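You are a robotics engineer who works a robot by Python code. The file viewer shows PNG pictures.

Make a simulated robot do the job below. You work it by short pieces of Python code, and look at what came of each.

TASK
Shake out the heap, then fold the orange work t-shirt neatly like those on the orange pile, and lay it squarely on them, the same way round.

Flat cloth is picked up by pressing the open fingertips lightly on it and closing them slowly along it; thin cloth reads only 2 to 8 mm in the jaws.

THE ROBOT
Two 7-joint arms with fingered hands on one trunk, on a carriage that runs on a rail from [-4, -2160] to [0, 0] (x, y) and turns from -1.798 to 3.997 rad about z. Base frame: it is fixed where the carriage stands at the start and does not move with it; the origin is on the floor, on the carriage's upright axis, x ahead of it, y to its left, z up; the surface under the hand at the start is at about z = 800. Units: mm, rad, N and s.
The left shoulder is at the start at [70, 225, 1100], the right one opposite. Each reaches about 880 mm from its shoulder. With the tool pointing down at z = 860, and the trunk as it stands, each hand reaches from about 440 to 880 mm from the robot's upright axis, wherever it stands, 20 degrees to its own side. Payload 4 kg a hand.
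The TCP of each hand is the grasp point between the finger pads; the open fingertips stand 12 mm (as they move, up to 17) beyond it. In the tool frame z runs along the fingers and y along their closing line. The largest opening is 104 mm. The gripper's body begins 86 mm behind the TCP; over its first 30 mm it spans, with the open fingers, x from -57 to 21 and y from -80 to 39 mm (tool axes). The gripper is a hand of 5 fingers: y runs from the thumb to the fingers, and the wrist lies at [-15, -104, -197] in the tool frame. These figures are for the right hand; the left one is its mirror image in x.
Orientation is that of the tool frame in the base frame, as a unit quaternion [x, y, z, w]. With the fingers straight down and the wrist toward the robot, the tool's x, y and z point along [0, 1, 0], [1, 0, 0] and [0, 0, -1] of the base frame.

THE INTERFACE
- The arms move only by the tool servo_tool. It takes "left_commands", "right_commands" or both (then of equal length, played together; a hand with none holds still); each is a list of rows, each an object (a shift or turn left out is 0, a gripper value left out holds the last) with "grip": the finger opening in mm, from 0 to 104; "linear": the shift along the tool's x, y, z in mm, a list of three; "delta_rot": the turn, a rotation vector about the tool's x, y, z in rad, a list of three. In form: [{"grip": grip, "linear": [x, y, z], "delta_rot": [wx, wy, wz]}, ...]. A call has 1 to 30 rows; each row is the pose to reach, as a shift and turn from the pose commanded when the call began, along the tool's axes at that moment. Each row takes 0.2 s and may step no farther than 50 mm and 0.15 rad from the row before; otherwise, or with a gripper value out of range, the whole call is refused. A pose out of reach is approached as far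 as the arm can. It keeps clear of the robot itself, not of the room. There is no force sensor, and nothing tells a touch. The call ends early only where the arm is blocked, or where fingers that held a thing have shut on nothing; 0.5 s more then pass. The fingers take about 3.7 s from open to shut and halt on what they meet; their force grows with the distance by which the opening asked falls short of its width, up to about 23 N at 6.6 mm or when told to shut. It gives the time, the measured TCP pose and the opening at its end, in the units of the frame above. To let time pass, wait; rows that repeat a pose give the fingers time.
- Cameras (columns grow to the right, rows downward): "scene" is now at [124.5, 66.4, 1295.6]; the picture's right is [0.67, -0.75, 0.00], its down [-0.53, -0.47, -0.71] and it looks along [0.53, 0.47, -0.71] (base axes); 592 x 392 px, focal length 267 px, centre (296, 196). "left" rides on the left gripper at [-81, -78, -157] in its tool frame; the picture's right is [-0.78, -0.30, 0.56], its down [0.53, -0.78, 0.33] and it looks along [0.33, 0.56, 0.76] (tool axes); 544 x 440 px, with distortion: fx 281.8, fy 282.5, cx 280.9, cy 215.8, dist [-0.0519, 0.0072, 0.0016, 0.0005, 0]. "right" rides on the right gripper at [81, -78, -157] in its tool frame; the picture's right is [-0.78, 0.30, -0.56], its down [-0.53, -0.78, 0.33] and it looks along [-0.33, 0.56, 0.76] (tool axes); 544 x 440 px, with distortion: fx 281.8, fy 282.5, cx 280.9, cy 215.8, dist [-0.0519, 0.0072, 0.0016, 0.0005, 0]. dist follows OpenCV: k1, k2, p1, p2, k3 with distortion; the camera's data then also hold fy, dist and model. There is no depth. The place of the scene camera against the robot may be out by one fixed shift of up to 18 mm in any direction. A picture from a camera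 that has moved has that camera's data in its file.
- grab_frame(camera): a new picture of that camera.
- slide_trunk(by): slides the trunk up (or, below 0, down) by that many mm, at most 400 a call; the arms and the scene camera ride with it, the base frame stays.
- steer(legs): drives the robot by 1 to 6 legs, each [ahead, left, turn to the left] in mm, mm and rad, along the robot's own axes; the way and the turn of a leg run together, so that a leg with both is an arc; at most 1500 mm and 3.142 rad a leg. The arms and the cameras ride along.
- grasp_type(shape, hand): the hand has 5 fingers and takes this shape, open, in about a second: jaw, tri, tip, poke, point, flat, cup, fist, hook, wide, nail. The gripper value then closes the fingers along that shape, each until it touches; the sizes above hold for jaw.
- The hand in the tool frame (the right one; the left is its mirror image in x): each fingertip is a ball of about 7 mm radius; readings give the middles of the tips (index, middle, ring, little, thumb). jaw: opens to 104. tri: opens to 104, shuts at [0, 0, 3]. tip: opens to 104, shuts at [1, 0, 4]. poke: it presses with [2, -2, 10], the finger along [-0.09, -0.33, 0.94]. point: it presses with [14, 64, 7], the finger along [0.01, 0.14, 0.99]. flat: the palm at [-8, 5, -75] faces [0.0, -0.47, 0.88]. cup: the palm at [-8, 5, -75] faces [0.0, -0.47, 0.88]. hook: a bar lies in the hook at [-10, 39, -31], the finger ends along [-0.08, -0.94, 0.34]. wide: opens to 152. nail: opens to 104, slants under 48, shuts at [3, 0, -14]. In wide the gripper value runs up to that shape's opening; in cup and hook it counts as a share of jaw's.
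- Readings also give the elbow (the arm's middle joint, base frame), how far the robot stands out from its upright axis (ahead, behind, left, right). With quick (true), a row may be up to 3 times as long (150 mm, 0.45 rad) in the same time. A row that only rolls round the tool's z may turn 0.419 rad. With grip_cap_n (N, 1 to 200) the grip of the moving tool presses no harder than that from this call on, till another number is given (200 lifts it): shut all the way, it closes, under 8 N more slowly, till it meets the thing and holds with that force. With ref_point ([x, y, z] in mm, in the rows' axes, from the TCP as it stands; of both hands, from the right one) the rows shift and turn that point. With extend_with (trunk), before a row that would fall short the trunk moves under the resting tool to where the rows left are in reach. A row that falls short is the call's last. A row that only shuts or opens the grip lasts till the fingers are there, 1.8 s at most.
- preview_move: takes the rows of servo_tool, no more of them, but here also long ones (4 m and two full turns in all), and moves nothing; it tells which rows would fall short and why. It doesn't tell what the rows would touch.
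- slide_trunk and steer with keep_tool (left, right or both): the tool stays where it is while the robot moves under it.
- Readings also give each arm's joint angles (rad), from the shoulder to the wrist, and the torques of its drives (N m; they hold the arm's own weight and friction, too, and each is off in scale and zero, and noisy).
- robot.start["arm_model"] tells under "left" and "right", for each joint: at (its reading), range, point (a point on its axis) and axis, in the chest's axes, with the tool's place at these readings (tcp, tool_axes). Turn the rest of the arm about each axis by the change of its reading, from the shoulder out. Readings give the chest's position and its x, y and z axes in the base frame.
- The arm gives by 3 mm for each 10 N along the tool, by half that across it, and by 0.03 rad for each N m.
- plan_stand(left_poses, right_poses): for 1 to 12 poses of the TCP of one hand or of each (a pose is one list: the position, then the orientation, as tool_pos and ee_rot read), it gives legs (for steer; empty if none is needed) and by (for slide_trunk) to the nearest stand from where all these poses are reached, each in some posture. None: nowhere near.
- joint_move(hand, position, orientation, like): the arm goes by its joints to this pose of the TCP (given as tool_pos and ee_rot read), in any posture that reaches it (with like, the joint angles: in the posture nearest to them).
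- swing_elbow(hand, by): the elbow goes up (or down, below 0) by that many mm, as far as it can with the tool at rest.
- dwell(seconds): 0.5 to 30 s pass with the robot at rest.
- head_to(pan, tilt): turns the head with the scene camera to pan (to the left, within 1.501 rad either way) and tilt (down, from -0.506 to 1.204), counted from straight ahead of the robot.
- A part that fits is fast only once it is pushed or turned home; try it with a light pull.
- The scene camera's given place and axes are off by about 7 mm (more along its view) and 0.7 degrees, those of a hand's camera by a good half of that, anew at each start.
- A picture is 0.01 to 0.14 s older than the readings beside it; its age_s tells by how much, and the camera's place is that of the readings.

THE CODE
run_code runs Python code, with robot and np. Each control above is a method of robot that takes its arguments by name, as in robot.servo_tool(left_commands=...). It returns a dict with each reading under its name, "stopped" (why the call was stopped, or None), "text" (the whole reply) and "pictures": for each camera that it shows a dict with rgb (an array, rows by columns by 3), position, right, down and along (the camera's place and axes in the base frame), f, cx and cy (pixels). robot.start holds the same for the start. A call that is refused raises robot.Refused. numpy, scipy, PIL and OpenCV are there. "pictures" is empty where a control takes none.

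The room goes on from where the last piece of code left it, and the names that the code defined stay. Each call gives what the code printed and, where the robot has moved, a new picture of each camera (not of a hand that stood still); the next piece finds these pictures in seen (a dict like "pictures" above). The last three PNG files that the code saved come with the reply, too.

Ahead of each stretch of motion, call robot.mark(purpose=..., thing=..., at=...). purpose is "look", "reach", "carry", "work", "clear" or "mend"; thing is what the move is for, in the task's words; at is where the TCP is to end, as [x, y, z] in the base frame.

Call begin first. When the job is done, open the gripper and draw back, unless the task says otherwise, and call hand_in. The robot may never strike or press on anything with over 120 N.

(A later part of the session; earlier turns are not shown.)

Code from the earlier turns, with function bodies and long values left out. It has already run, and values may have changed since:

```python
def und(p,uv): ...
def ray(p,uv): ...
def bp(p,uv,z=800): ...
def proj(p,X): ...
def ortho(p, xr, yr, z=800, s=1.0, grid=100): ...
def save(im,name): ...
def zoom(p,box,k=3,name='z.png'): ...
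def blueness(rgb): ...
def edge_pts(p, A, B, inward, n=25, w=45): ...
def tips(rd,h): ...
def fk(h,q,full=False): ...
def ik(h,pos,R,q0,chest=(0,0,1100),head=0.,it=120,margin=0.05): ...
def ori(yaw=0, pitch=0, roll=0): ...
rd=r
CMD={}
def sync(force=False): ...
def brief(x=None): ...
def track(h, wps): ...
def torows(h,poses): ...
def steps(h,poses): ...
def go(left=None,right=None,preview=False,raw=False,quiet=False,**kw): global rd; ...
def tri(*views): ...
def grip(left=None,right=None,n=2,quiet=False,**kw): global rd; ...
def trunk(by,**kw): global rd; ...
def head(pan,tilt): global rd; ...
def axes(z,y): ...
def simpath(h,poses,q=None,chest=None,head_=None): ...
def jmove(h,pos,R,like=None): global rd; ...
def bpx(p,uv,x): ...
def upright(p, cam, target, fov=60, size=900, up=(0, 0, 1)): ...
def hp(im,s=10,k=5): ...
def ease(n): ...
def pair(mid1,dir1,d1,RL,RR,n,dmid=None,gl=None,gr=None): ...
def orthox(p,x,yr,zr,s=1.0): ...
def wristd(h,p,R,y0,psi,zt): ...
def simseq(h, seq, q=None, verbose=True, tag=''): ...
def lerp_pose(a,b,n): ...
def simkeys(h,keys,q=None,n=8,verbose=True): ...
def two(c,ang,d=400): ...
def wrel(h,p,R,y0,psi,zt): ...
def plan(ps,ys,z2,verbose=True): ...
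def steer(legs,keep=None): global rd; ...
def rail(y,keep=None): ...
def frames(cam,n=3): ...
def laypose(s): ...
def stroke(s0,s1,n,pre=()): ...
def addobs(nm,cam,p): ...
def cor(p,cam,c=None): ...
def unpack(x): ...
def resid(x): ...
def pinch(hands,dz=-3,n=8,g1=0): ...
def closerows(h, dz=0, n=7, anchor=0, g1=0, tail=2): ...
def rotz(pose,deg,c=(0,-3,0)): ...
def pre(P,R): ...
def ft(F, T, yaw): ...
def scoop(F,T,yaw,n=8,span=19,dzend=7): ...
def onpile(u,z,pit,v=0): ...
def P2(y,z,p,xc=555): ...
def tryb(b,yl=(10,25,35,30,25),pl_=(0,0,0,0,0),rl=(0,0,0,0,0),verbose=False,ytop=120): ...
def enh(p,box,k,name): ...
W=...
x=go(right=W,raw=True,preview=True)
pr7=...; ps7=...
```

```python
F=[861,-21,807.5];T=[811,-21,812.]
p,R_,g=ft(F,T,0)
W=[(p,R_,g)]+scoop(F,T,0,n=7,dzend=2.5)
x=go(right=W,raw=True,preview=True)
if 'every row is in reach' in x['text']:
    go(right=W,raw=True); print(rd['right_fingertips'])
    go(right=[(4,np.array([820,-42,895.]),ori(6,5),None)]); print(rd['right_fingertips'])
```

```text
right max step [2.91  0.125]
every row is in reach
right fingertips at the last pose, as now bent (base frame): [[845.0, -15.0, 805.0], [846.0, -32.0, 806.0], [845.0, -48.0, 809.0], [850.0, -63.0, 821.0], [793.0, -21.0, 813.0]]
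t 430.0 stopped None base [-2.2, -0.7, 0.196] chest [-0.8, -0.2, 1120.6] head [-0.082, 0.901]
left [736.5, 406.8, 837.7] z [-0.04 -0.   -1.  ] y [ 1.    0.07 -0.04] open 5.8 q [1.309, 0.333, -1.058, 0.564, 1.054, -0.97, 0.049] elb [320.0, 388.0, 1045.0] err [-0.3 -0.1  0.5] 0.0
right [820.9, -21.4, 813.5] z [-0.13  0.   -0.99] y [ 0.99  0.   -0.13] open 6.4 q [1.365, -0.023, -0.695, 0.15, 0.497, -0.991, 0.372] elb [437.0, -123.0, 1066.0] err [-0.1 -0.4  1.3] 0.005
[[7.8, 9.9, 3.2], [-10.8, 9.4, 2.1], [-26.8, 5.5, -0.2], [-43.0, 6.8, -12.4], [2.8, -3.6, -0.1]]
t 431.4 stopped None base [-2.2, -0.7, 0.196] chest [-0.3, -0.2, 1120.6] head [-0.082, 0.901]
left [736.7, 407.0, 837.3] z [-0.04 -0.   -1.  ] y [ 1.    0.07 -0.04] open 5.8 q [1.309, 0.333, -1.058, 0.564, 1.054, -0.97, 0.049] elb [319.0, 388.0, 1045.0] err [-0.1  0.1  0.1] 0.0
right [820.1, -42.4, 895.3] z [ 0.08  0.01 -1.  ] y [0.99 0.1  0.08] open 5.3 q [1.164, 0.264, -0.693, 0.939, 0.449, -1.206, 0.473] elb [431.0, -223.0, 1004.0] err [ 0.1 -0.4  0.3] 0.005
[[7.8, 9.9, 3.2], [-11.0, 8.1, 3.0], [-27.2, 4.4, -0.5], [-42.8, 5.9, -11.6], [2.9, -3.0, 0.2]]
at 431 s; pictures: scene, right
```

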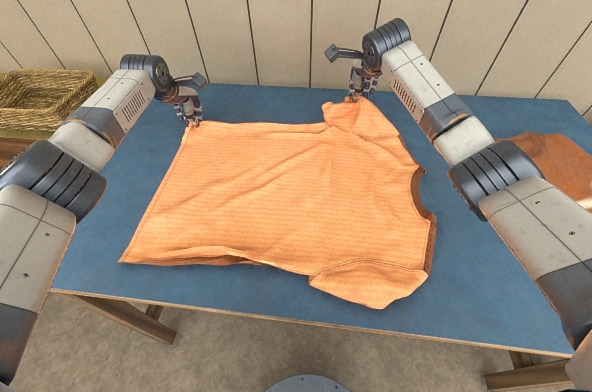

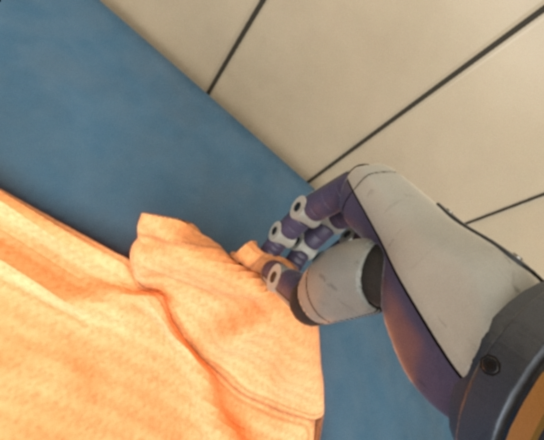

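```python
robot.mark(purpose='work',thing='far side of the t-shirt, folded in',at=[487,-91,836])
L=[(3,np.array([722,409,855.]),None,None),(7,np.array([688,411,866.]),None,None),(11,np.array([648,412,852.]),None,None),(16,np.array([624,413,826.]),ori(4,-5),None)]
R=[(3,np.array([805,-72,968.]),ori(14,5),None),(7,np.array([693,-88,1003.]),ori(28,0),None),(11,np.array([565,-91,955.]),ori(42,-4),None),(16,np.array([487,-91,836.]),ori(52,-6),None)]
x=go(left=L,right=R,preview=True)
b=(0,11.2,1120)
for n in (7,11,16): simseq('right',[(p,r,b) for p,r,g in track('right',R)[:n]])
```

```text
left max step [11.238  0.013]
right max step [36.073  0.067]
every row is in reach
left fingertips at the last pose, as now bent (base frame): [[637.0, 410.0, 821.0], [633.0, 425.0, 822.0], [627.0, 441.0, 826.0], [629.0, 457.0, 838.0], [624.0, 411.0, 828.0]]
right fingertips at the last pose, as now bent (base frame): [[485.0, -79.0, 832.0], [500.0, -91.0, 834.0], [510.0, -104.0, 836.0], [525.0, -112.0, 848.0], [482.0, -91.0, 837.0]]
 right worst 0.0 margins [1.75 0.7  1.89 0.95 2.01 0.38 2.58] q [ 1.12  0.54 -0.55  1.53  0.85 -1.63  0.22] elb [ 414. -316. 1006.]
 right worst 0.0 margins [1.75 0.7  1.89 0.55 1.83 0.3  2.58] q [ 0.87  0.68 -0.48  1.97  1.04 -1.71  0.24] elb [ 365. -369.  959.]
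 right worst 0.6 margins [1.65 0.7  1.89 0.35 1.82 0.3  2.58] q [ 0.5   0.79 -0.51  2.16  0.97 -1.49  0.13] elb [ 288. -411.  912.]
at 432 s; pictures: scene
```

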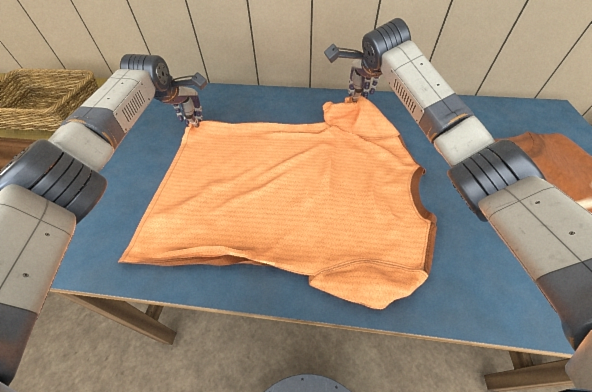

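```python
rd=robot.swing_elbow(hand='right',by=70); sync(True); brief()
b=(0,11.2,1120)
simseq('right',[(p,r,b) for p,r,g in track('right',R)])
x=go(left=L,right=R,preview=True)
if 'every row is in reach' in x['text']:
    go(left=L,right=R)
    ps=cor(frames('scene',3),'scene')
    save(ortho(ps,(230,950),(-300,600),z=808,s=1.2,grid=50),'s_ortho.png')
```

```text
t 434.1 stopped None base [-2.2, -0.7, 0.196] chest [-0.3, -0.1, 1120.9] head [-0.082, 0.901]
left [736.7, 407.1, 837.3] z [-0.04 -0.   -1.  ] y [ 1.    0.07 -0.04] open 5.8 q [1.309, 0.333, -1.058, 0.564, 1.054, -0.969, 0.049] elb [319.0, 388.0, 1046.0] err [0. 0. 0.] 0.0
right [820.2, -42.1, 894.7] z [ 0.09  0.01 -1.  ] y [0.99 0.11 0.09] open 4.1 q [1.407, 0.407, -1.342, 0.937, 0.899, -1.021, 0.716] elb [445.0, -261.0, 1073.0] err [0. 0. 0.] 0.0
 right worst 0.8 margins [1.46 0.85 1.21 0.35 1.54 0.73 2.33] q [ 1.16  1.09 -1.36  2.16  1.13 -1.04  0.4 ] elb [ 327. -463. 1055.]
left max step [11.238  0.013]
right max step [36.073  0.067]
every row is in reach
left fingertips at the last pose, as now bent (base frame): [[637.0, 410.0, 821.0], [633.0, 425.0, 822.0], [627.0, 441.0, 826.0], [629.0, 456.0, 838.0], [624.0, 411.0, 827.0]]
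right fingertips at the last pose, as now bent (base frame): [[484.0, -76.0, 832.0], [500.0, -90.0, 834.0], [509.0, -104.0, 836.0], [524.0, -110.0, 848.0], [483.0, -89.0, 837.0]]
t 437.9 stopped None base [-2.2, -0.7, 0.196] chest [-0.3, -0.1, 1120.4] head [-0.082, 0.901]
left [624.3, 413.0, 826.2] z [-0.09 -0.01 -1.  ] y [ 0.99  0.07 -0.09] open 5.8 q [1.11, 0.723, -1.052, 1.288, 0.995, -1.131, 0.368] elb [223.0, 489.0, 1011.0] err [0.3 0.  0.2] 0.004
right [486.8, -88.9, 835.9] z [-0.06 -0.08 -1.  ] y [ 0.62  0.78 -0.1 ] open 3.0 q [1.175, 1.086, -1.372, 2.161, 1.124, -1.037, 0.417] elb [329.0, -462.0, 1056.0] err [-0.2  2.1 -0.1] 0.01
at 438 s; pictures: scene, right, left, s_ortho.png
```

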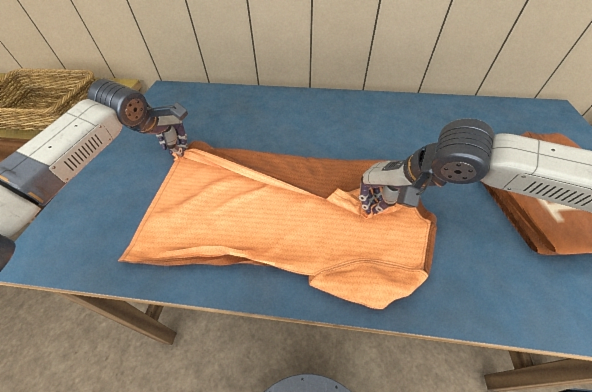

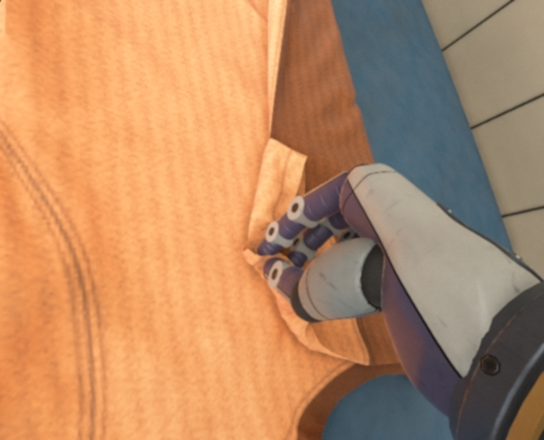

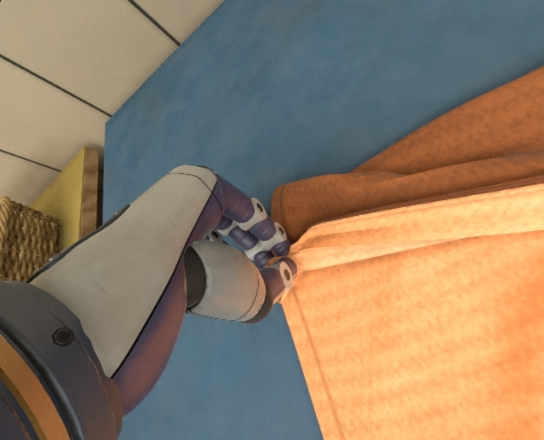

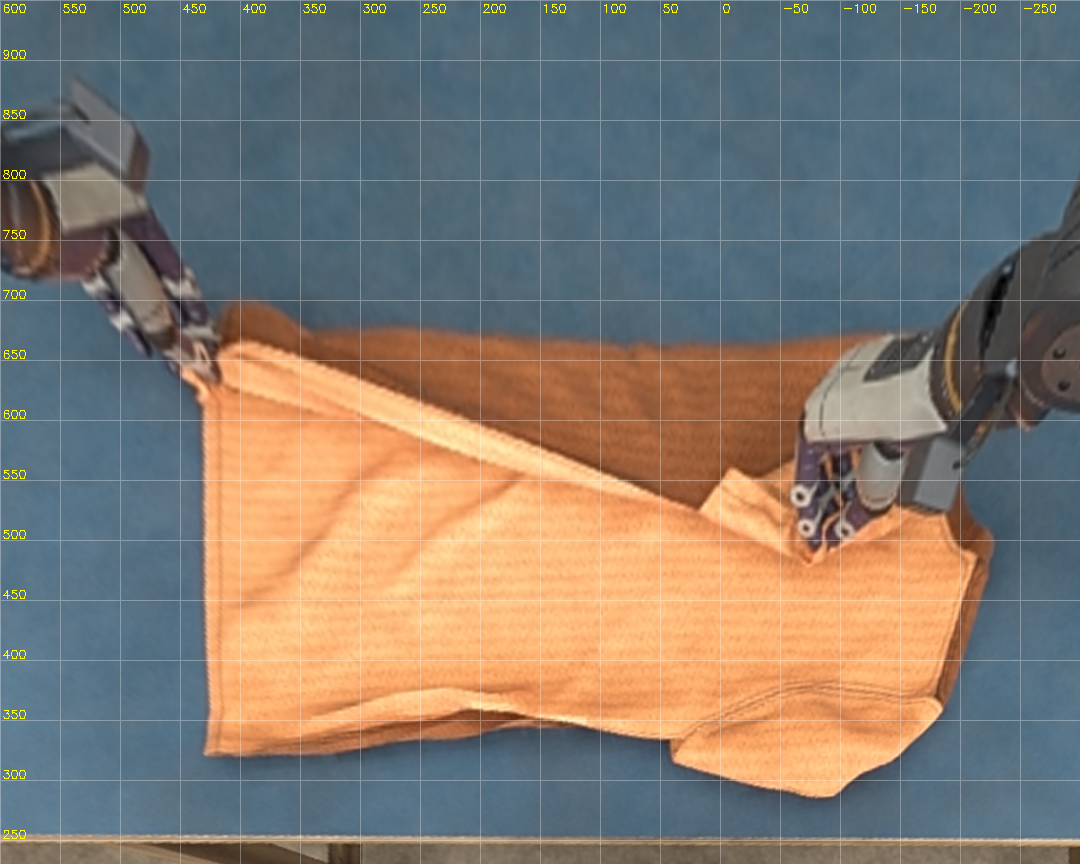

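```python
robot.mark(purpose='mend',thing='far fold of the t-shirt, laid again on its line',at=[524,-48,834])
L=[(4,np.array([660,414,852.]),None,None),(9,np.array([700,414,856.]),None,None),(14,np.array([660,415,852.]),None,None),(19,np.array([618,416,826.]),None,None)]
R=[(4,np.array([585,-62,925.]),ori(44,-4),None),(9,np.array([735,-48,955.]),ori(30,0),None),(14,np.array([610,-48,940.]),ori(40,-4),None),(19,np.array([526,-48,834.]),ori(48,-6),None)]
x=go(left=L,right=R,preview=True)
if 'every row is in reach' in x['text']:
    go(left=L,right=R)
    ps=cor(frames('scene',3),'scene')
    save(ortho(ps,(230,950),(-300,600),z=808,s=1.2,grid=50),'s_ortho.png')
```

```text
left max step [13.314  0.   ]
right max step [40.506  0.053]
every row is in reach
left fingertips at the last pose, as now bent (base frame): [[631.0, 413.0, 821.0], [627.0, 428.0, 822.0], [621.0, 444.0, 826.0], [623.0, 459.0, 838.0], [618.0, 414.0, 827.0]]
right fingertips at the last pose, as now bent (base frame): [[523.0, -33.0, 830.0], [539.0, -48.0, 831.0], [547.0, -62.0, 834.0], [561.0, -71.0, 846.0], [523.0, -45.0, 835.0]]
t 442.5 stopped None base [-2.2, -0.7, 0.196] chest [-0.3, -0.2, 1119.7] head [-0.082, 0.901]
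left [617.7, 415.1, 826.6] z [-0.09 -0.01 -1.  ] y [ 0.99  0.07 -0.09] open 5.8 q [1.108, 0.742, -1.056, 1.314, 1.002, -1.14, 0.377] elb [218.0, 493.0, 1011.0] err [-0.3 -0.9  0.6] 0.004
right [525.5, -46.1, 834.0] z [-0.07 -0.07 -0.99] y [ 0.67  0.73 -0.1 ] open 3.0 q [1.206, 0.909, -1.375, 2.009, 1.086, -1.089, 0.501] elb [368.0, -419.0, 1043.0] err [-0.5  1.9  0. ] 0.009
at 443 s; pictures: scene, right, left, s_ortho.png
```

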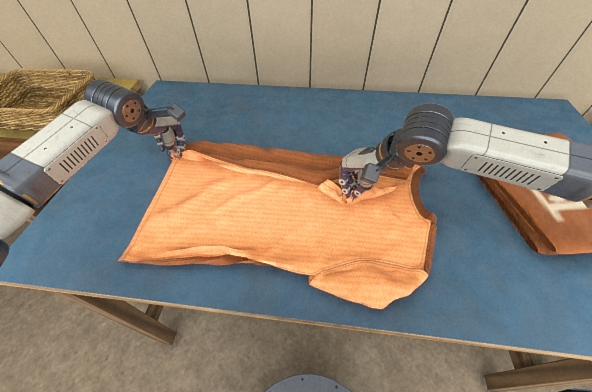

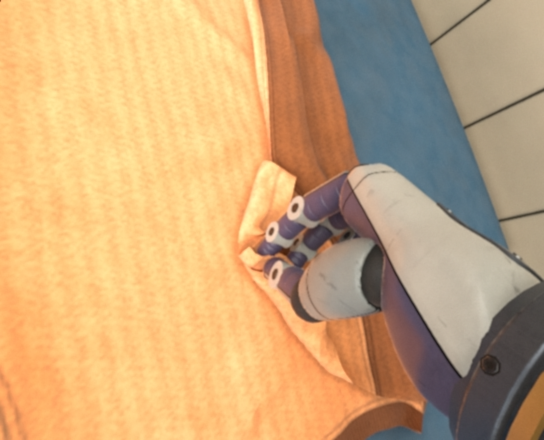

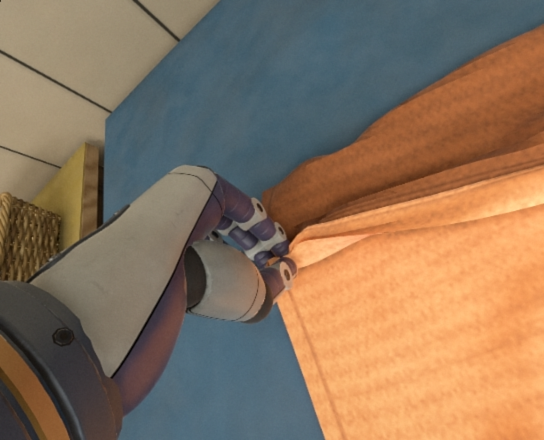

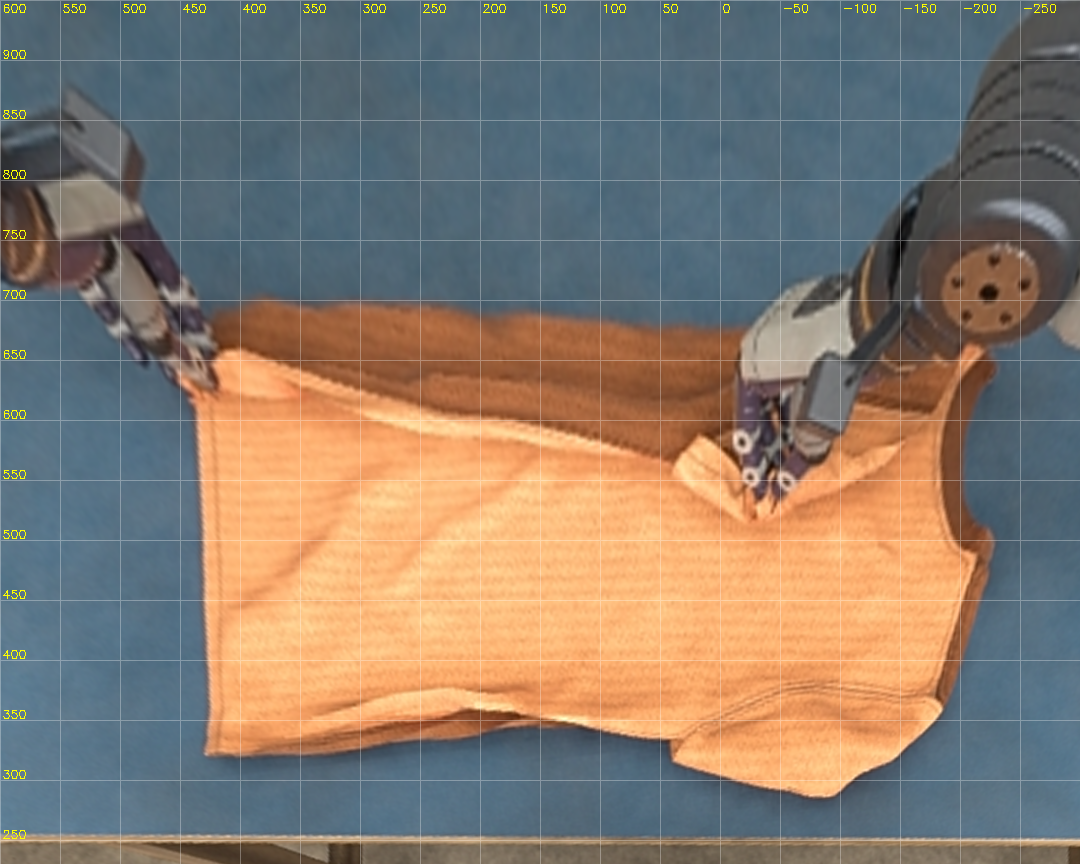

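```python
L=[(4,np.array([640,416,846.]),None,None),(7,np.array([650,417,850.]),None,None),(11,np.array([625,418,846.]),None,None),(15,np.array([602,418,826.]),None,None)]
R=[(4,np.array([640,-48,915.]),ori(40,-3),None),(7,np.array([730,-46,935.]),ori(34,0),None),(11,np.array([635,-45,915.]),ori(40,-4),None),(15,np.array([563,-44,833.]),ori(46,-6),None)]
x=go(left=L,right=R,preview=True)
if 'every row is in reach' in x['text']:
    go(left=L,right=R)
    ps=cor(frames('scene',3),'scene')
    save(ortho(ps,(230,950),(-300,600),z=808,s=1.2,grid=50),'s_ortho.png')
```

```text
left max step [9.124 0.   ]
right max step [41.722  0.044]
every row is in reach
left fingertips at the last pose, as now bent (base frame): [[615.0, 415.0, 821.0], [611.0, 430.0, 822.0], [605.0, 446.0, 826.0], [607.0, 461.0, 838.0], [602.0, 416.0, 827.0]]
right fingertips at the last pose, as now bent (base frame): [[561.0, -29.0, 829.0], [575.0, -45.0, 830.0], [584.0, -59.0, 833.0], [598.0, -68.0, 845.0], [560.0, -42.0, 834.0]]
t 445.9 stopped None base [-2.2, -0.7, 0.196] chest [-0.3, -0.3, 1120.4] head [-0.082, 0.901]
left [601.7, 418.1, 826.4] z [-0.09 -0.01 -1.  ] y [ 0.99  0.07 -0.09] open 5.8 q [1.096, 0.794, -1.072, 1.384, 1.011, -1.134, 0.408] elb [204.0, 504.0, 1014.0] err [-0.3  0.1  0.4] 0.006
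right [562.5, -42.7, 833.5] z [-0.08 -0.07 -0.99] y [ 0.69  0.71 -0.1 ] open 3.0 q [1.237, 0.857, -1.388, 1.876, 1.121, -1.068, 0.452] elb [380.0, -404.0, 1046.0] err [-0.5  1.3  0.5] 0.006
at 446 s; pictures: scene, right, left, s_ortho.png
```

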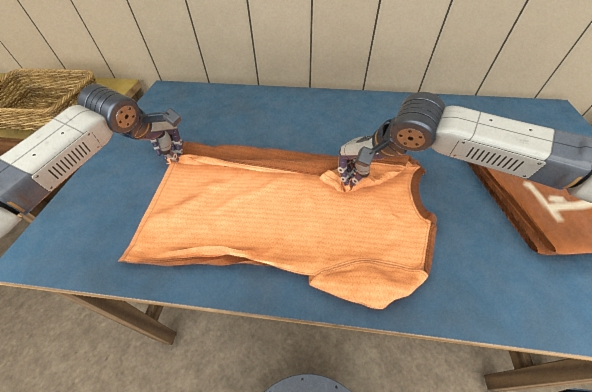

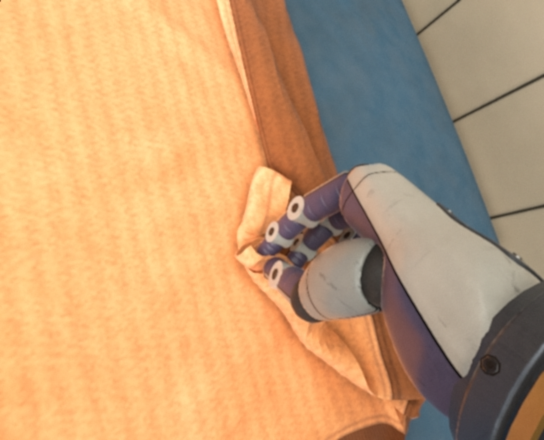

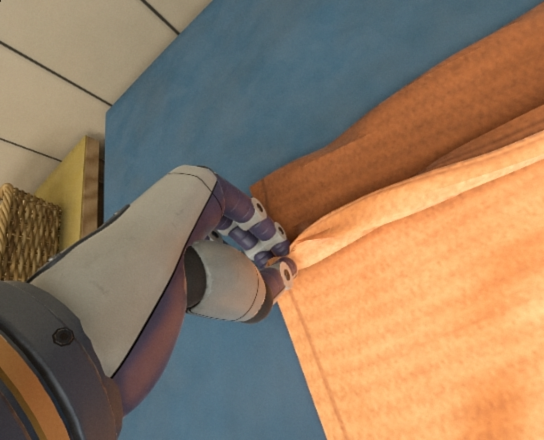

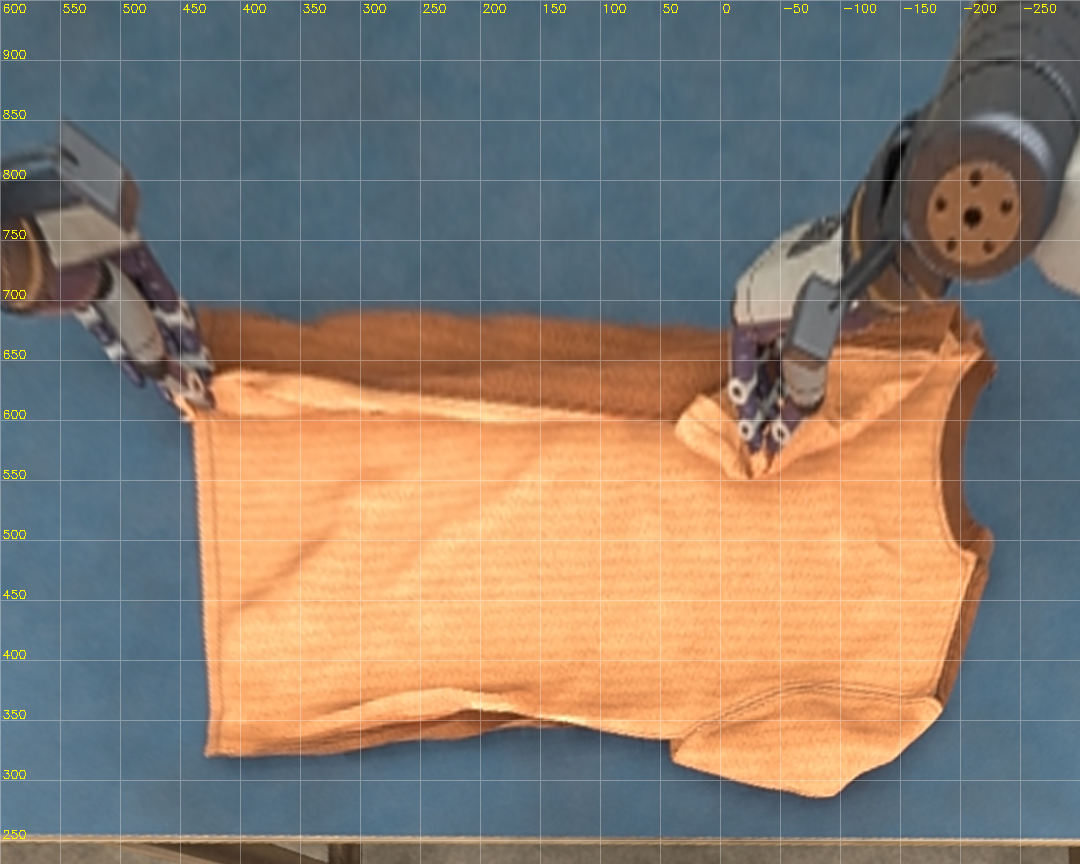

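```python
robot.mark(purpose='clear',thing='far side of the t-shirt',at=[520,-60,920])
go(left=[(1,np.array([600,418,827.]),None,14),(2,np.array([594,418,831.]),None,26),(4,np.array([580,418,865.]),None,34),(7,np.array([540,425,915.]),ori(0,-2),44)],
   right=[(1,np.array([561,-44,833.]),None,14),(2,np.array([556,-44,837.]),None,26),(4,np.array([545,-48,872.]),None,34),(7,np.array([520,-110,925.]),ori(30,-2),44)])
ps=cor(frames('scene',3),'scene'); pr=cor(frames('right',3),'right')
save(ortho(ps,(230,950),(-300,600),z=808,s=1.2,grid=50),'s_ortho.png')
save(ortho(pr,(300,750),(-240,200),z=812,s=2.2,grid=50),'r_ortho.png')
```

```text
t 448.1 stopped None base [-2.2, -0.7, 0.196] chest [-0.4, 0.0, 1120.4] head [-0.082, 0.901]
left [539.5, 425.0, 915.1] z [-0.03 -0.   -1.  ] y [ 1.   -0.   -0.03] open 43.5 q [1.117, 1.018, -0.97, 1.705, 1.126, -1.236, 0.412] elb [146.0, 544.0, 1046.0] err [-0.5  0.   0.1] 0.004
right [519.4, -108.3, 925.6] z [-0.03 -0.01 -1.  ] y [ 0.87  0.5  -0.03] open 42.6 q [1.318, 1.115, -1.258, 2.208, 1.112, -1.251, 0.787] elb [328.0, -468.0, 1085.0] err [-0.6  1.7  0.6] 0.007
at 448 s; pictures: scene, right, left, s_ortho.png, r_ortho.png
```

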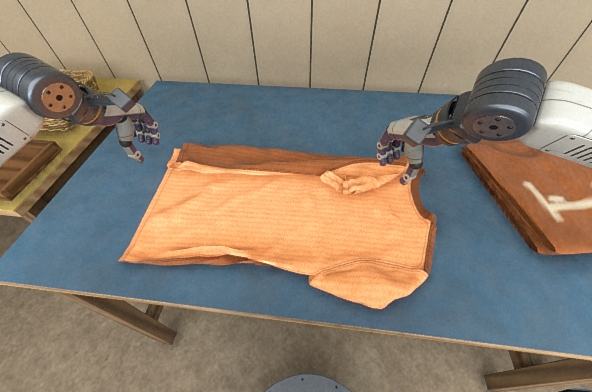

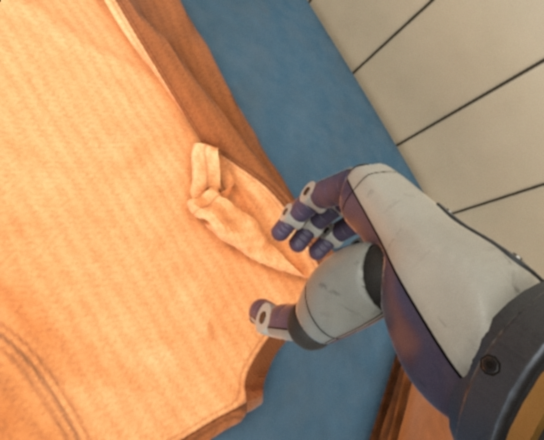

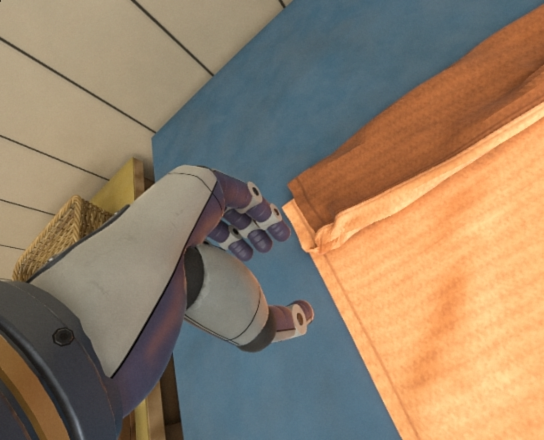

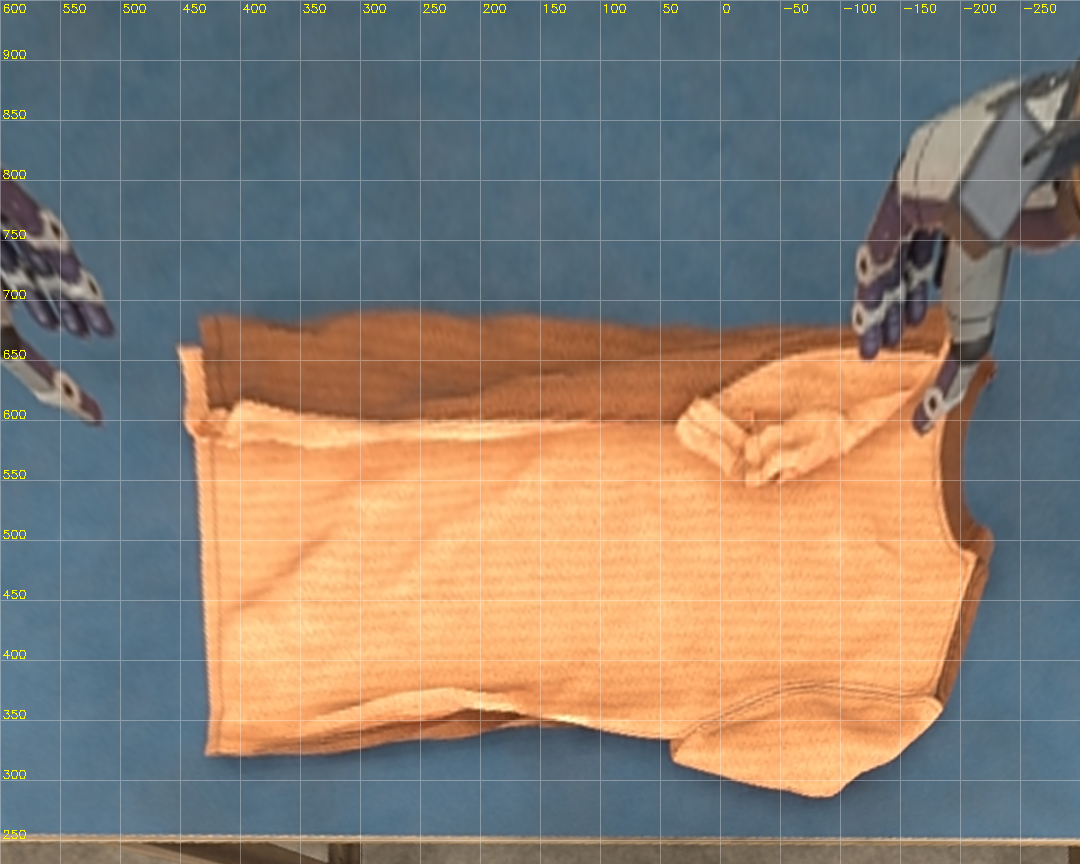

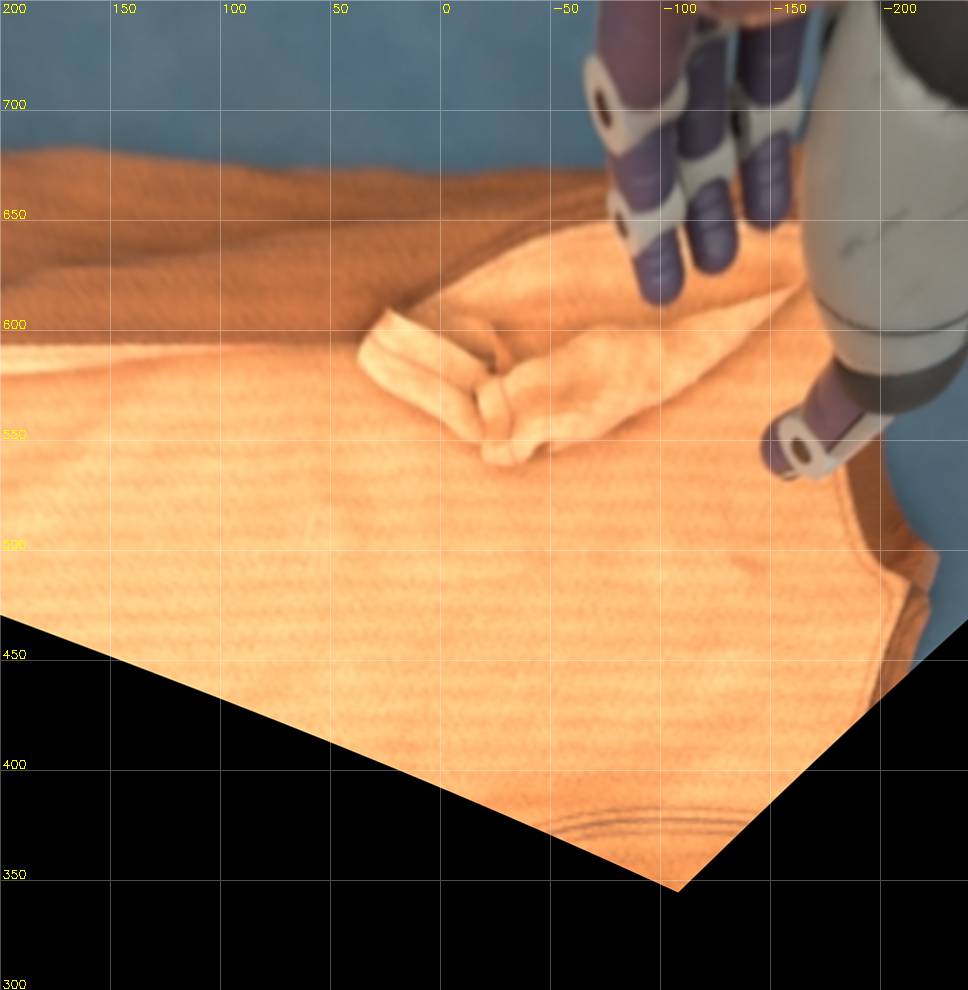

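```python
for zt in (1260,1300,1330):
  for yr in (0,20):
    b=(0,11.2,zt); print('---',zt,yr)
    kl=[(CMD['left'][0]+[0,0,zt-1120],CMD['left'][1],b),(np.array([330,405,870.]),ori(-5),b),(np.array([330,405,812.]),ori(-5,3),b),(np.array([420,408,885.]),ori(-5,3),b),(np.array([525,408,826.]),ori(-5,5),b)]
    kr=[(CMD['right'][0]+[0,0,zt-1120],CMD['right'][1],b),(np.array([297,-78,880.]),ori(yr),b),(np.array([297,-78,812.]),ori(yr,3),b),(np.array([420,-78,920.]),ori(yr,3),b),(np.array([550,-78,835.]),ori(yr,5),b)]
    for h,k in(('left',kl),('right',kr)):
        q=None;W=0;M=np.full(7,9.)
        for i in range(len(k)-1):
            q,w,mm=simseq(h,lerp_pose(k[i],k[i+1],6),q,False); W=max(W,w); M=np.minimum(M,mm)
        print(h,round(W,1),M.round(2))
```

```text
--- 1260 0
left 0.7 [1.52 1.07 1.36 0.33 1.76 0.85 1.87]
right 41.6 [1.72 1.09 0.63 0.03 1.92 0.08 1.02]
--- 1260 20
left 0.7 [1.52 1.07 1.36 0.33 1.76 0.85 1.87]
right 46.5 [1.72 1.26 0.6  0.03 1.9  0.46 1.28]
--- 1300 0
left 0.7 [1.42 1.15 1.31 0.42 1.77 0.87 1.85]
right 21.5 [1.72 1.13 0.7  0.03 1.94 0.19 1.04]
--- 1300 20
left 0.7 [1.42 1.15 1.31 0.42 1.77 0.87 1.85]
right 21.3 [1.7  1.26 0.73 0.03 1.92 0.52 1.32]
--- 1330 0
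left 0.7 [1.36 1.21 1.26 0.47 1.78 0.88 1.85]
right 5.7 [1.65 1.12 0.74 0.03 1.96 0.27 1.04]
--- 1330 20
left 0.7 [1.36 1.21 1.26 0.47 1.78 0.88 1.85]
right 5.6 [1.62 1.22 0.78 0.03 1.93 0.6  1.31]
at 448 s; pictures: none, as the robot has not moved
```

```python
b=(0,0,1320)
kr=[(np.array([488,-207,1125.]),ori(19,-2),b),(np.array([400,-140,990.]),ori(12),b),(np.array([300,-78,875.]),ori(10),b),(np.array([297,-78,812.]),ori(10,3),b),(np.array([420,-78,920.]),ori(10,3),b),(np.array([550,-78,835.]),ori(10,5),b)]
q,W=simkeys('right',kr,n=6)
if W<2:
    robot.mark(purpose='reach',thing='near hem corner and near sleeve of the t-shirt',at=[298,-78,813])
    steer([[0,0,-rd['robot x, y, heading'][2]]])
    trunk(200)
    L=[(12,np.array([335,402,875.]),ori(-5),42)]
    R=[(6,np.array([400,-140,990.]),ori(12),None),(12,np.array([302,-78,875.]),ori(8),44)]
    x=go(left=L,right=R,preview=True)
    if 'every row is in reach' in x['text']:
        go(left=L,right=R)
        pl=cor(frames('left',3),'left'); pr=cor(frames('right',3),'right')
        save(ortho(pl,(250,450),(280,480),z=806,s=4,grid=20),'l_ortho.png')
        save(ortho(pr,(240,440),(-180,60),z=810,s=4,grid=20),'r_ortho.png')
```

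```text
1 right worst 0.0 margins [1.7  1.36 1.07 0.09 1.85 0.65 1.69] q [ 0.98  0.96 -1.49  2.42  0.42 -1.36  1.32] elb [ 246. -492. 1203.]
2 right worst 0.0 margins [1.79 1.1  0.83 0.09 2.54 0.49 1.45] q [ 0.64  0.7  -1.74  2.32 -0.12 -1.52  1.55] elb [ 230. -429. 1099.]
3 right worst 0.5 margins [1.71 1.08 0.77 0.23 2.57 0.51 1.36] q [ 0.56  0.68 -1.8   2.13 -0.3  -1.38  1.65] elb [ 213. -423. 1082.]
4 right worst 0.0 margins [1.76 1.09 0.8  0.31 2.64 0.62 1.39] q [ 0.87  0.7  -1.58  2.19  0.17 -1.38  1.43] elb [ 277. -430. 1144.]
5 right worst 0.0 margins [2.02 0.95 0.98 0.4  2.67 0.7  1.58] q [ 0.89  0.55 -1.57  1.63  0.19 -0.97  1.35] elb [ 302. -386. 1130.]
t 449.6 stopped None base [3.7, -3.6, -0.005] chest [-0.3, -0.5, 1120.4] head [-0.082, 0.901]
left [612.7, 310.1, 915.4] z [-0.04  0.01 -1.  ] y [ 0.98 -0.2  -0.04] open 43.5 q [1.121, 1.014, -0.972, 1.702, 1.126, -1.241, 0.41] elb [251.0, 504.0, 1046.0] err [0. 0. 0.] 0.0
right [488.2, -208.6, 924.9] z [-0.03 -0.01 -1.  ] y [ 0.95  0.32 -0.04] open 42.6 q [1.318, 1.114, -1.26, 2.206, 1.114, -1.253, 0.784] elb [231.0, -523.0, 1084.0] err [0. 0. 0.] 0.0
t 452.8 stopped None base [3.7, -3.6, -0.005] chest [0.2, -0.1, 1319.6] head [-0.082, 0.901]
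left [613.3, 310.4, 1114.2] z [-0.04  0.01 -1.  ] y [ 0.98 -0.2  -0.04] open 43.5 q [1.121, 1.014, -0.97, 1.702, 1.126, -1.241, 0.41] elb [251.0, 504.0, 1245.0] err [0. 0. 0.] 0.0
right [488.8, -208.5, 1124.5] z [-0.04 -0.01 -1.  ] y [ 0.95  0.32 -0.04] open 42.6 q [1.318, 1.114, -1.258, 2.204, 1.115, -1.253, 0.784] elb [231.0, -523.0, 1284.0] err [0. 0. 0.] 0.0
left max step [40.712  0.013]
right max step [34.638  0.024]
every row is in reach
left fingertips at the last pose, as now bent (base frame): [[363.0, 394.0, 872.0], [365.0, 410.0, 872.0], [367.0, 427.0, 876.0], [370.0, 441.0, 888.0], [305.0, 405.0, 873.0]]
right fingertips at the last pose, as now bent (base frame): [[329.0, -68.0, 871.0], [332.0, -85.0, 871.0], [335.0, -101.0, 876.0], [338.0, -116.0, 888.0], [272.0, -82.0, 872.0]]
t 455.8 stopped None base [3.7, -3.6, -0.005] chest [-0.4, -0.3, 1320.5] head [-0.082, 0.901]
left [334.0, 401.8, 876.2] z [-0.  0. -1.] y [ 1.   -0.09 -0.  ] open 43.2 q [0.356, 1.616, -1.36, 2.124, -0.169, -0.466, 1.658] elb [78.0, 565.0, 1318.0] err [-1.  -0.2  1.2] 0.003
right [301.5, -78.7, 875.4] z [ 0.01 -0.   -1.  ] y [0.99 0.14 0.01] open 42.6 q [0.634, 0.686, -1.726, 2.309, -0.122, -1.541, 1.564] elb [228.0, -426.0, 1097.0] err [-0.5 -0.7  0.4] 0.008
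at 456 s; pictures: scene, right, left, l_ortho.png, r_ortho.png
```

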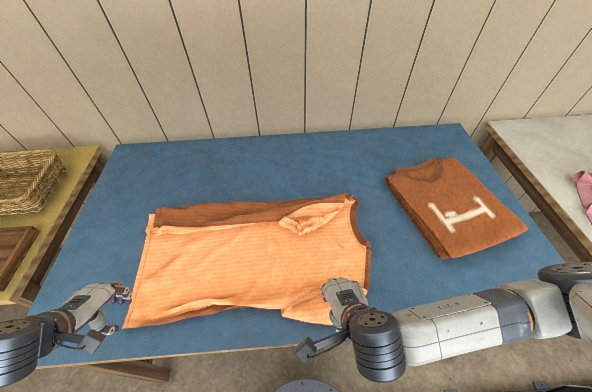

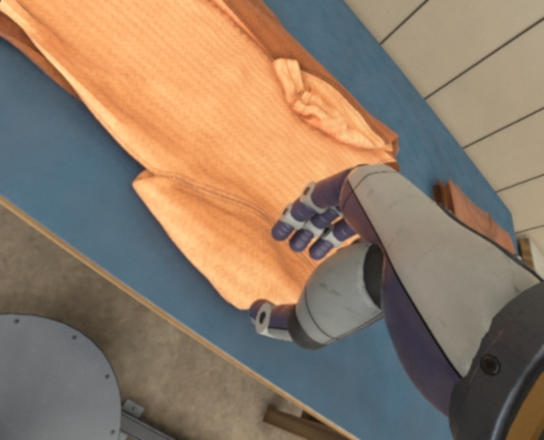

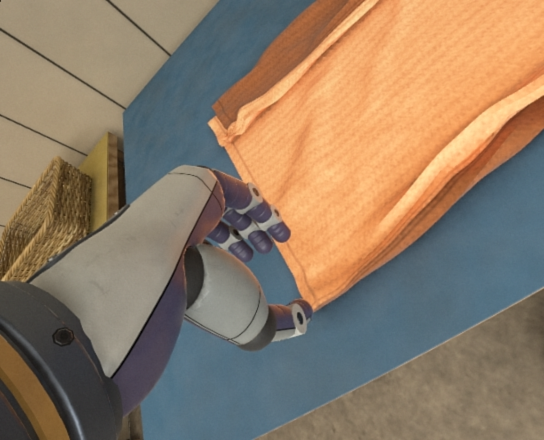

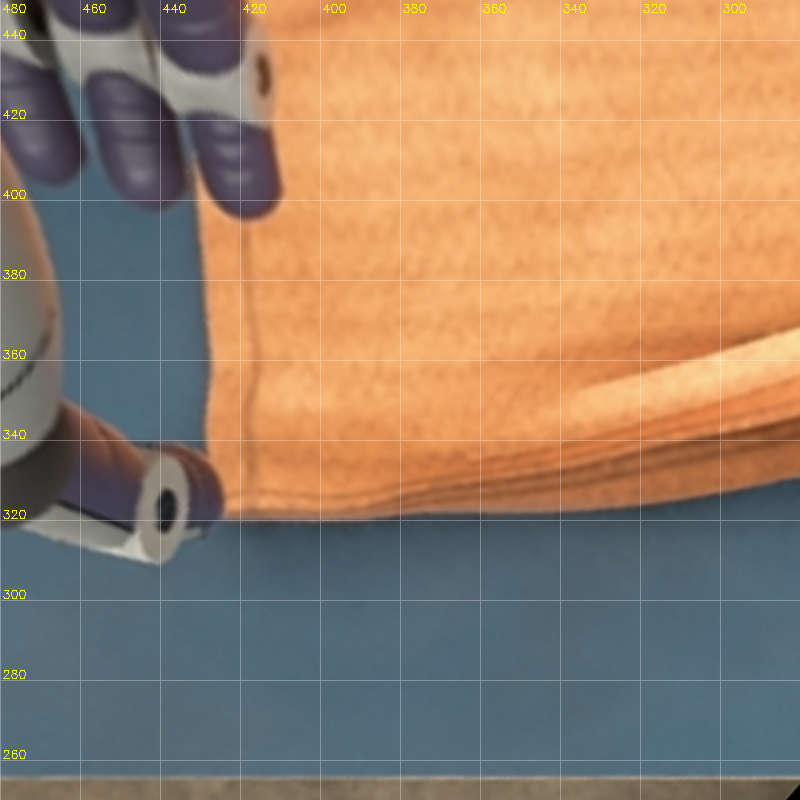

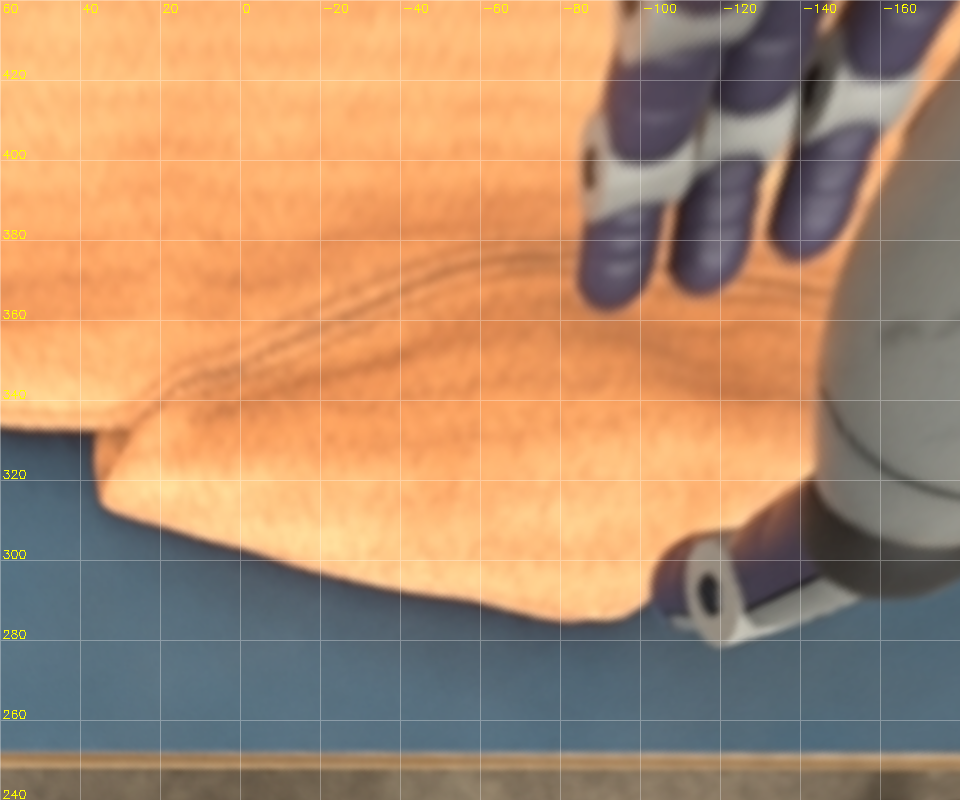

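```python
go(left=[(3,np.array([330,405,814.]),ori(-3,2),42)],right=[(3,np.array([296,-74,815.]),ori(6,4),42)],quiet=True)
go(left=closerows('left',dz=-4,n=7,anchor=0.8),right=closerows('right',dz=-4,n=7,anchor=0.7),raw=True)
print(rd['left_fingertips'],rd['right_fingertips'])
robot.mark(purpose='work',thing='near side of the t-shirt, folded in',at=[545,-76,835])
go(left=[(3,np.array([354,406,850.]),None,None)],right=[(3,np.array([322,-75,872.]),None,None)])
print(rd['left_fingertips'],rd['right_fingertips'])
```

```text
t 459.9 stopped None base [3.7, -3.6, -0.005] chest [-1.3, -0.5, 1319.9] head [-0.082, 0.901]
left [344.3, 403.2, 813.1] z [ 0.04 -0.   -1.  ] y [ 1.   -0.05  0.04] open 6.0 q [0.311, 1.443, -1.393, 1.939, -0.422, -0.496, 1.883] elb [95.0, 559.0, 1261.0] err [-0.9 -1.   3.1] 0.006
right [309.2, -72.9, 813.9] z [ 0.08  0.01 -1.  ] y [0.99 0.1  0.08] open 5.1 q [0.548, 0.634, -1.766, 2.1, -0.298, -1.438, 1.674] elb [213.0, -412.0, 1074.0] err [ 0.  -0.3  2.9] 0.007
[[-5.2, 13.3, 4.4], [11.0, 8.5, 3.0], [27.8, 5.1, 0.3], [42.3, 6.4, -11.7], [-2.3, -0.3, -1.6]] [[6.6, 9.2, 3.6], [-11.2, 7.7, 2.3], [-27.0, 4.5, 0.4], [-43.0, 6.5, -11.8], [1.3, -4.5, 1.4]]
t 461.0 stopped None base [3.7, -3.6, -0.005] chest [-0.1, -0.1, 1320.5] head [-0.082, 0.901]
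left [353.7, 405.7, 850.9] z [ 0.04 -0.   -1.  ] y [ 1.   -0.05  0.04] open 3.7 q [0.365, 1.527, -1.375, 2.03, -0.265, -0.487, 1.758] elb [88.0, 563.0, 1289.0] err [-0.3 -0.3  0.9] 0.003
right [321.4, -75.6, 872.6] z [ 0.07  0.   -1.  ] y [0.99 0.1  0.07] open 1.4 q [0.628, 0.665, -1.721, 2.264, -0.187, -1.546, 1.599] elb [230.0, -420.0, 1092.0] err [-0.6 -0.6  0.6] 0.004
[[-6.7, 13.4, 4.2], [11.2, 5.8, 1.4], [27.6, 3.6, 1.2], [42.0, 6.2, -12.4], [-2.9, 0.8, -1.3]] [[6.2, 9.5, 4.8], [-9.9, 6.2, 2.2], [-27.8, 2.5, 0.0], [-42.8, 5.3, -11.5], [1.3, -4.5, 1.4]]
at 461 s; pictures: scene, right, left
```

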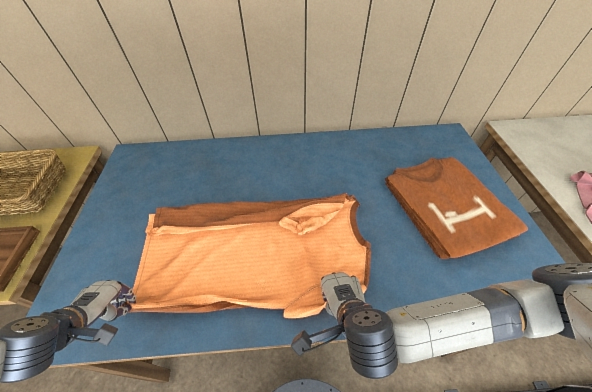

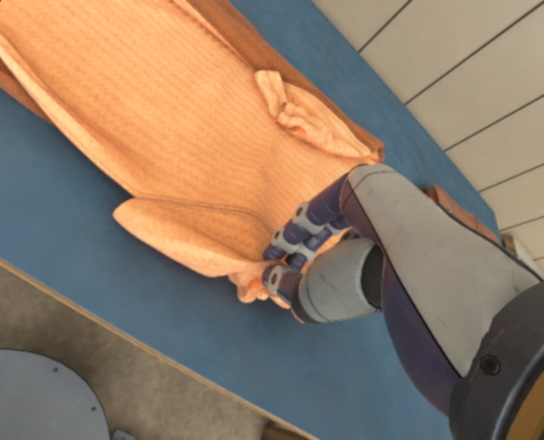

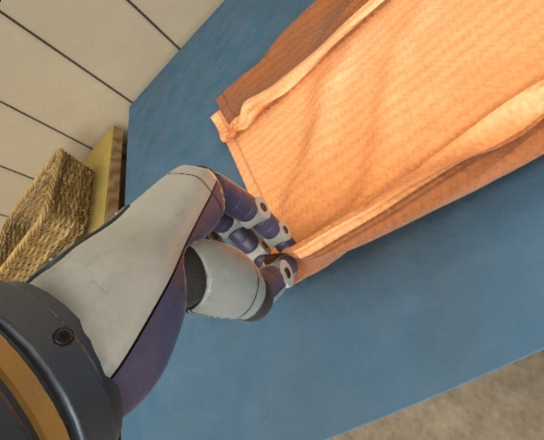

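```python
L=[(4,np.array([420,408,882.]),None,None),(7,np.array([480,410,864.]),None,None),(10,np.array([514,411,828.]),ori(-3,5),None)]
R=[(4,np.array([415,-75,916.]),None,None),(7,np.array([495,-74,888.]),None,None),(10,np.array([532,-73,838.]),ori(6,6),None)]
x=go(left=L,right=R,preview=True)
if 'every row is in reach' in x['text']:
    go(left=L,right=R)
    ps=cor(frames('scene',3),'scene')
    save(ortho(ps,(230,950),(-300,600),z=808,s=1.2,grid=50),'s_ortho.png')
```

```text
left max step [21.987  0.022]
right max step [30.666  0.015]
every row is in reach
left fingertips at the last pose, as now bent (base frame): [[527.0, 404.0, 826.0], [520.0, 422.0, 828.0], [519.0, 439.0, 830.0], [521.0, 453.0, 842.0], [514.0, 408.0, 831.0]]
right fingertips at the last pose, as now bent (base frame): [[542.0, -71.0, 835.0], [538.0, -84.0, 837.0], [536.0, -101.0, 839.0], [539.0, -116.0, 851.0], [528.0, -73.0, 837.0]]
t 464.5 stopped None base [3.7, -3.6, -0.005] chest [-0.6, -0.2, 1320.2] head [-0.082, 0.901]
left [513.8, 411.1, 829.0] z [ 0.09 -0.01 -1.  ] y [ 0.99 -0.05  0.09] open 3.7 q [0.641, 1.204, -1.346, 1.595, 0.326, -0.377, 1.154] elb [160.0, 534.0, 1210.0] err [-0.2  0.1  1. ] 0.003
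right [531.7, -73.1, 838.3] z [ 0.1   0.01 -0.99] y [0.99 0.1  0.1 ] open 0.5 q [0.833, 0.539, -1.541, 1.688, 0.117, -1.077, 1.417] elb [291.0, -384.0, 1117.0] err [-0.3 -0.1  0.3] 0.002
at 465 s; pictures: scene, right, left, s_ortho.png
```

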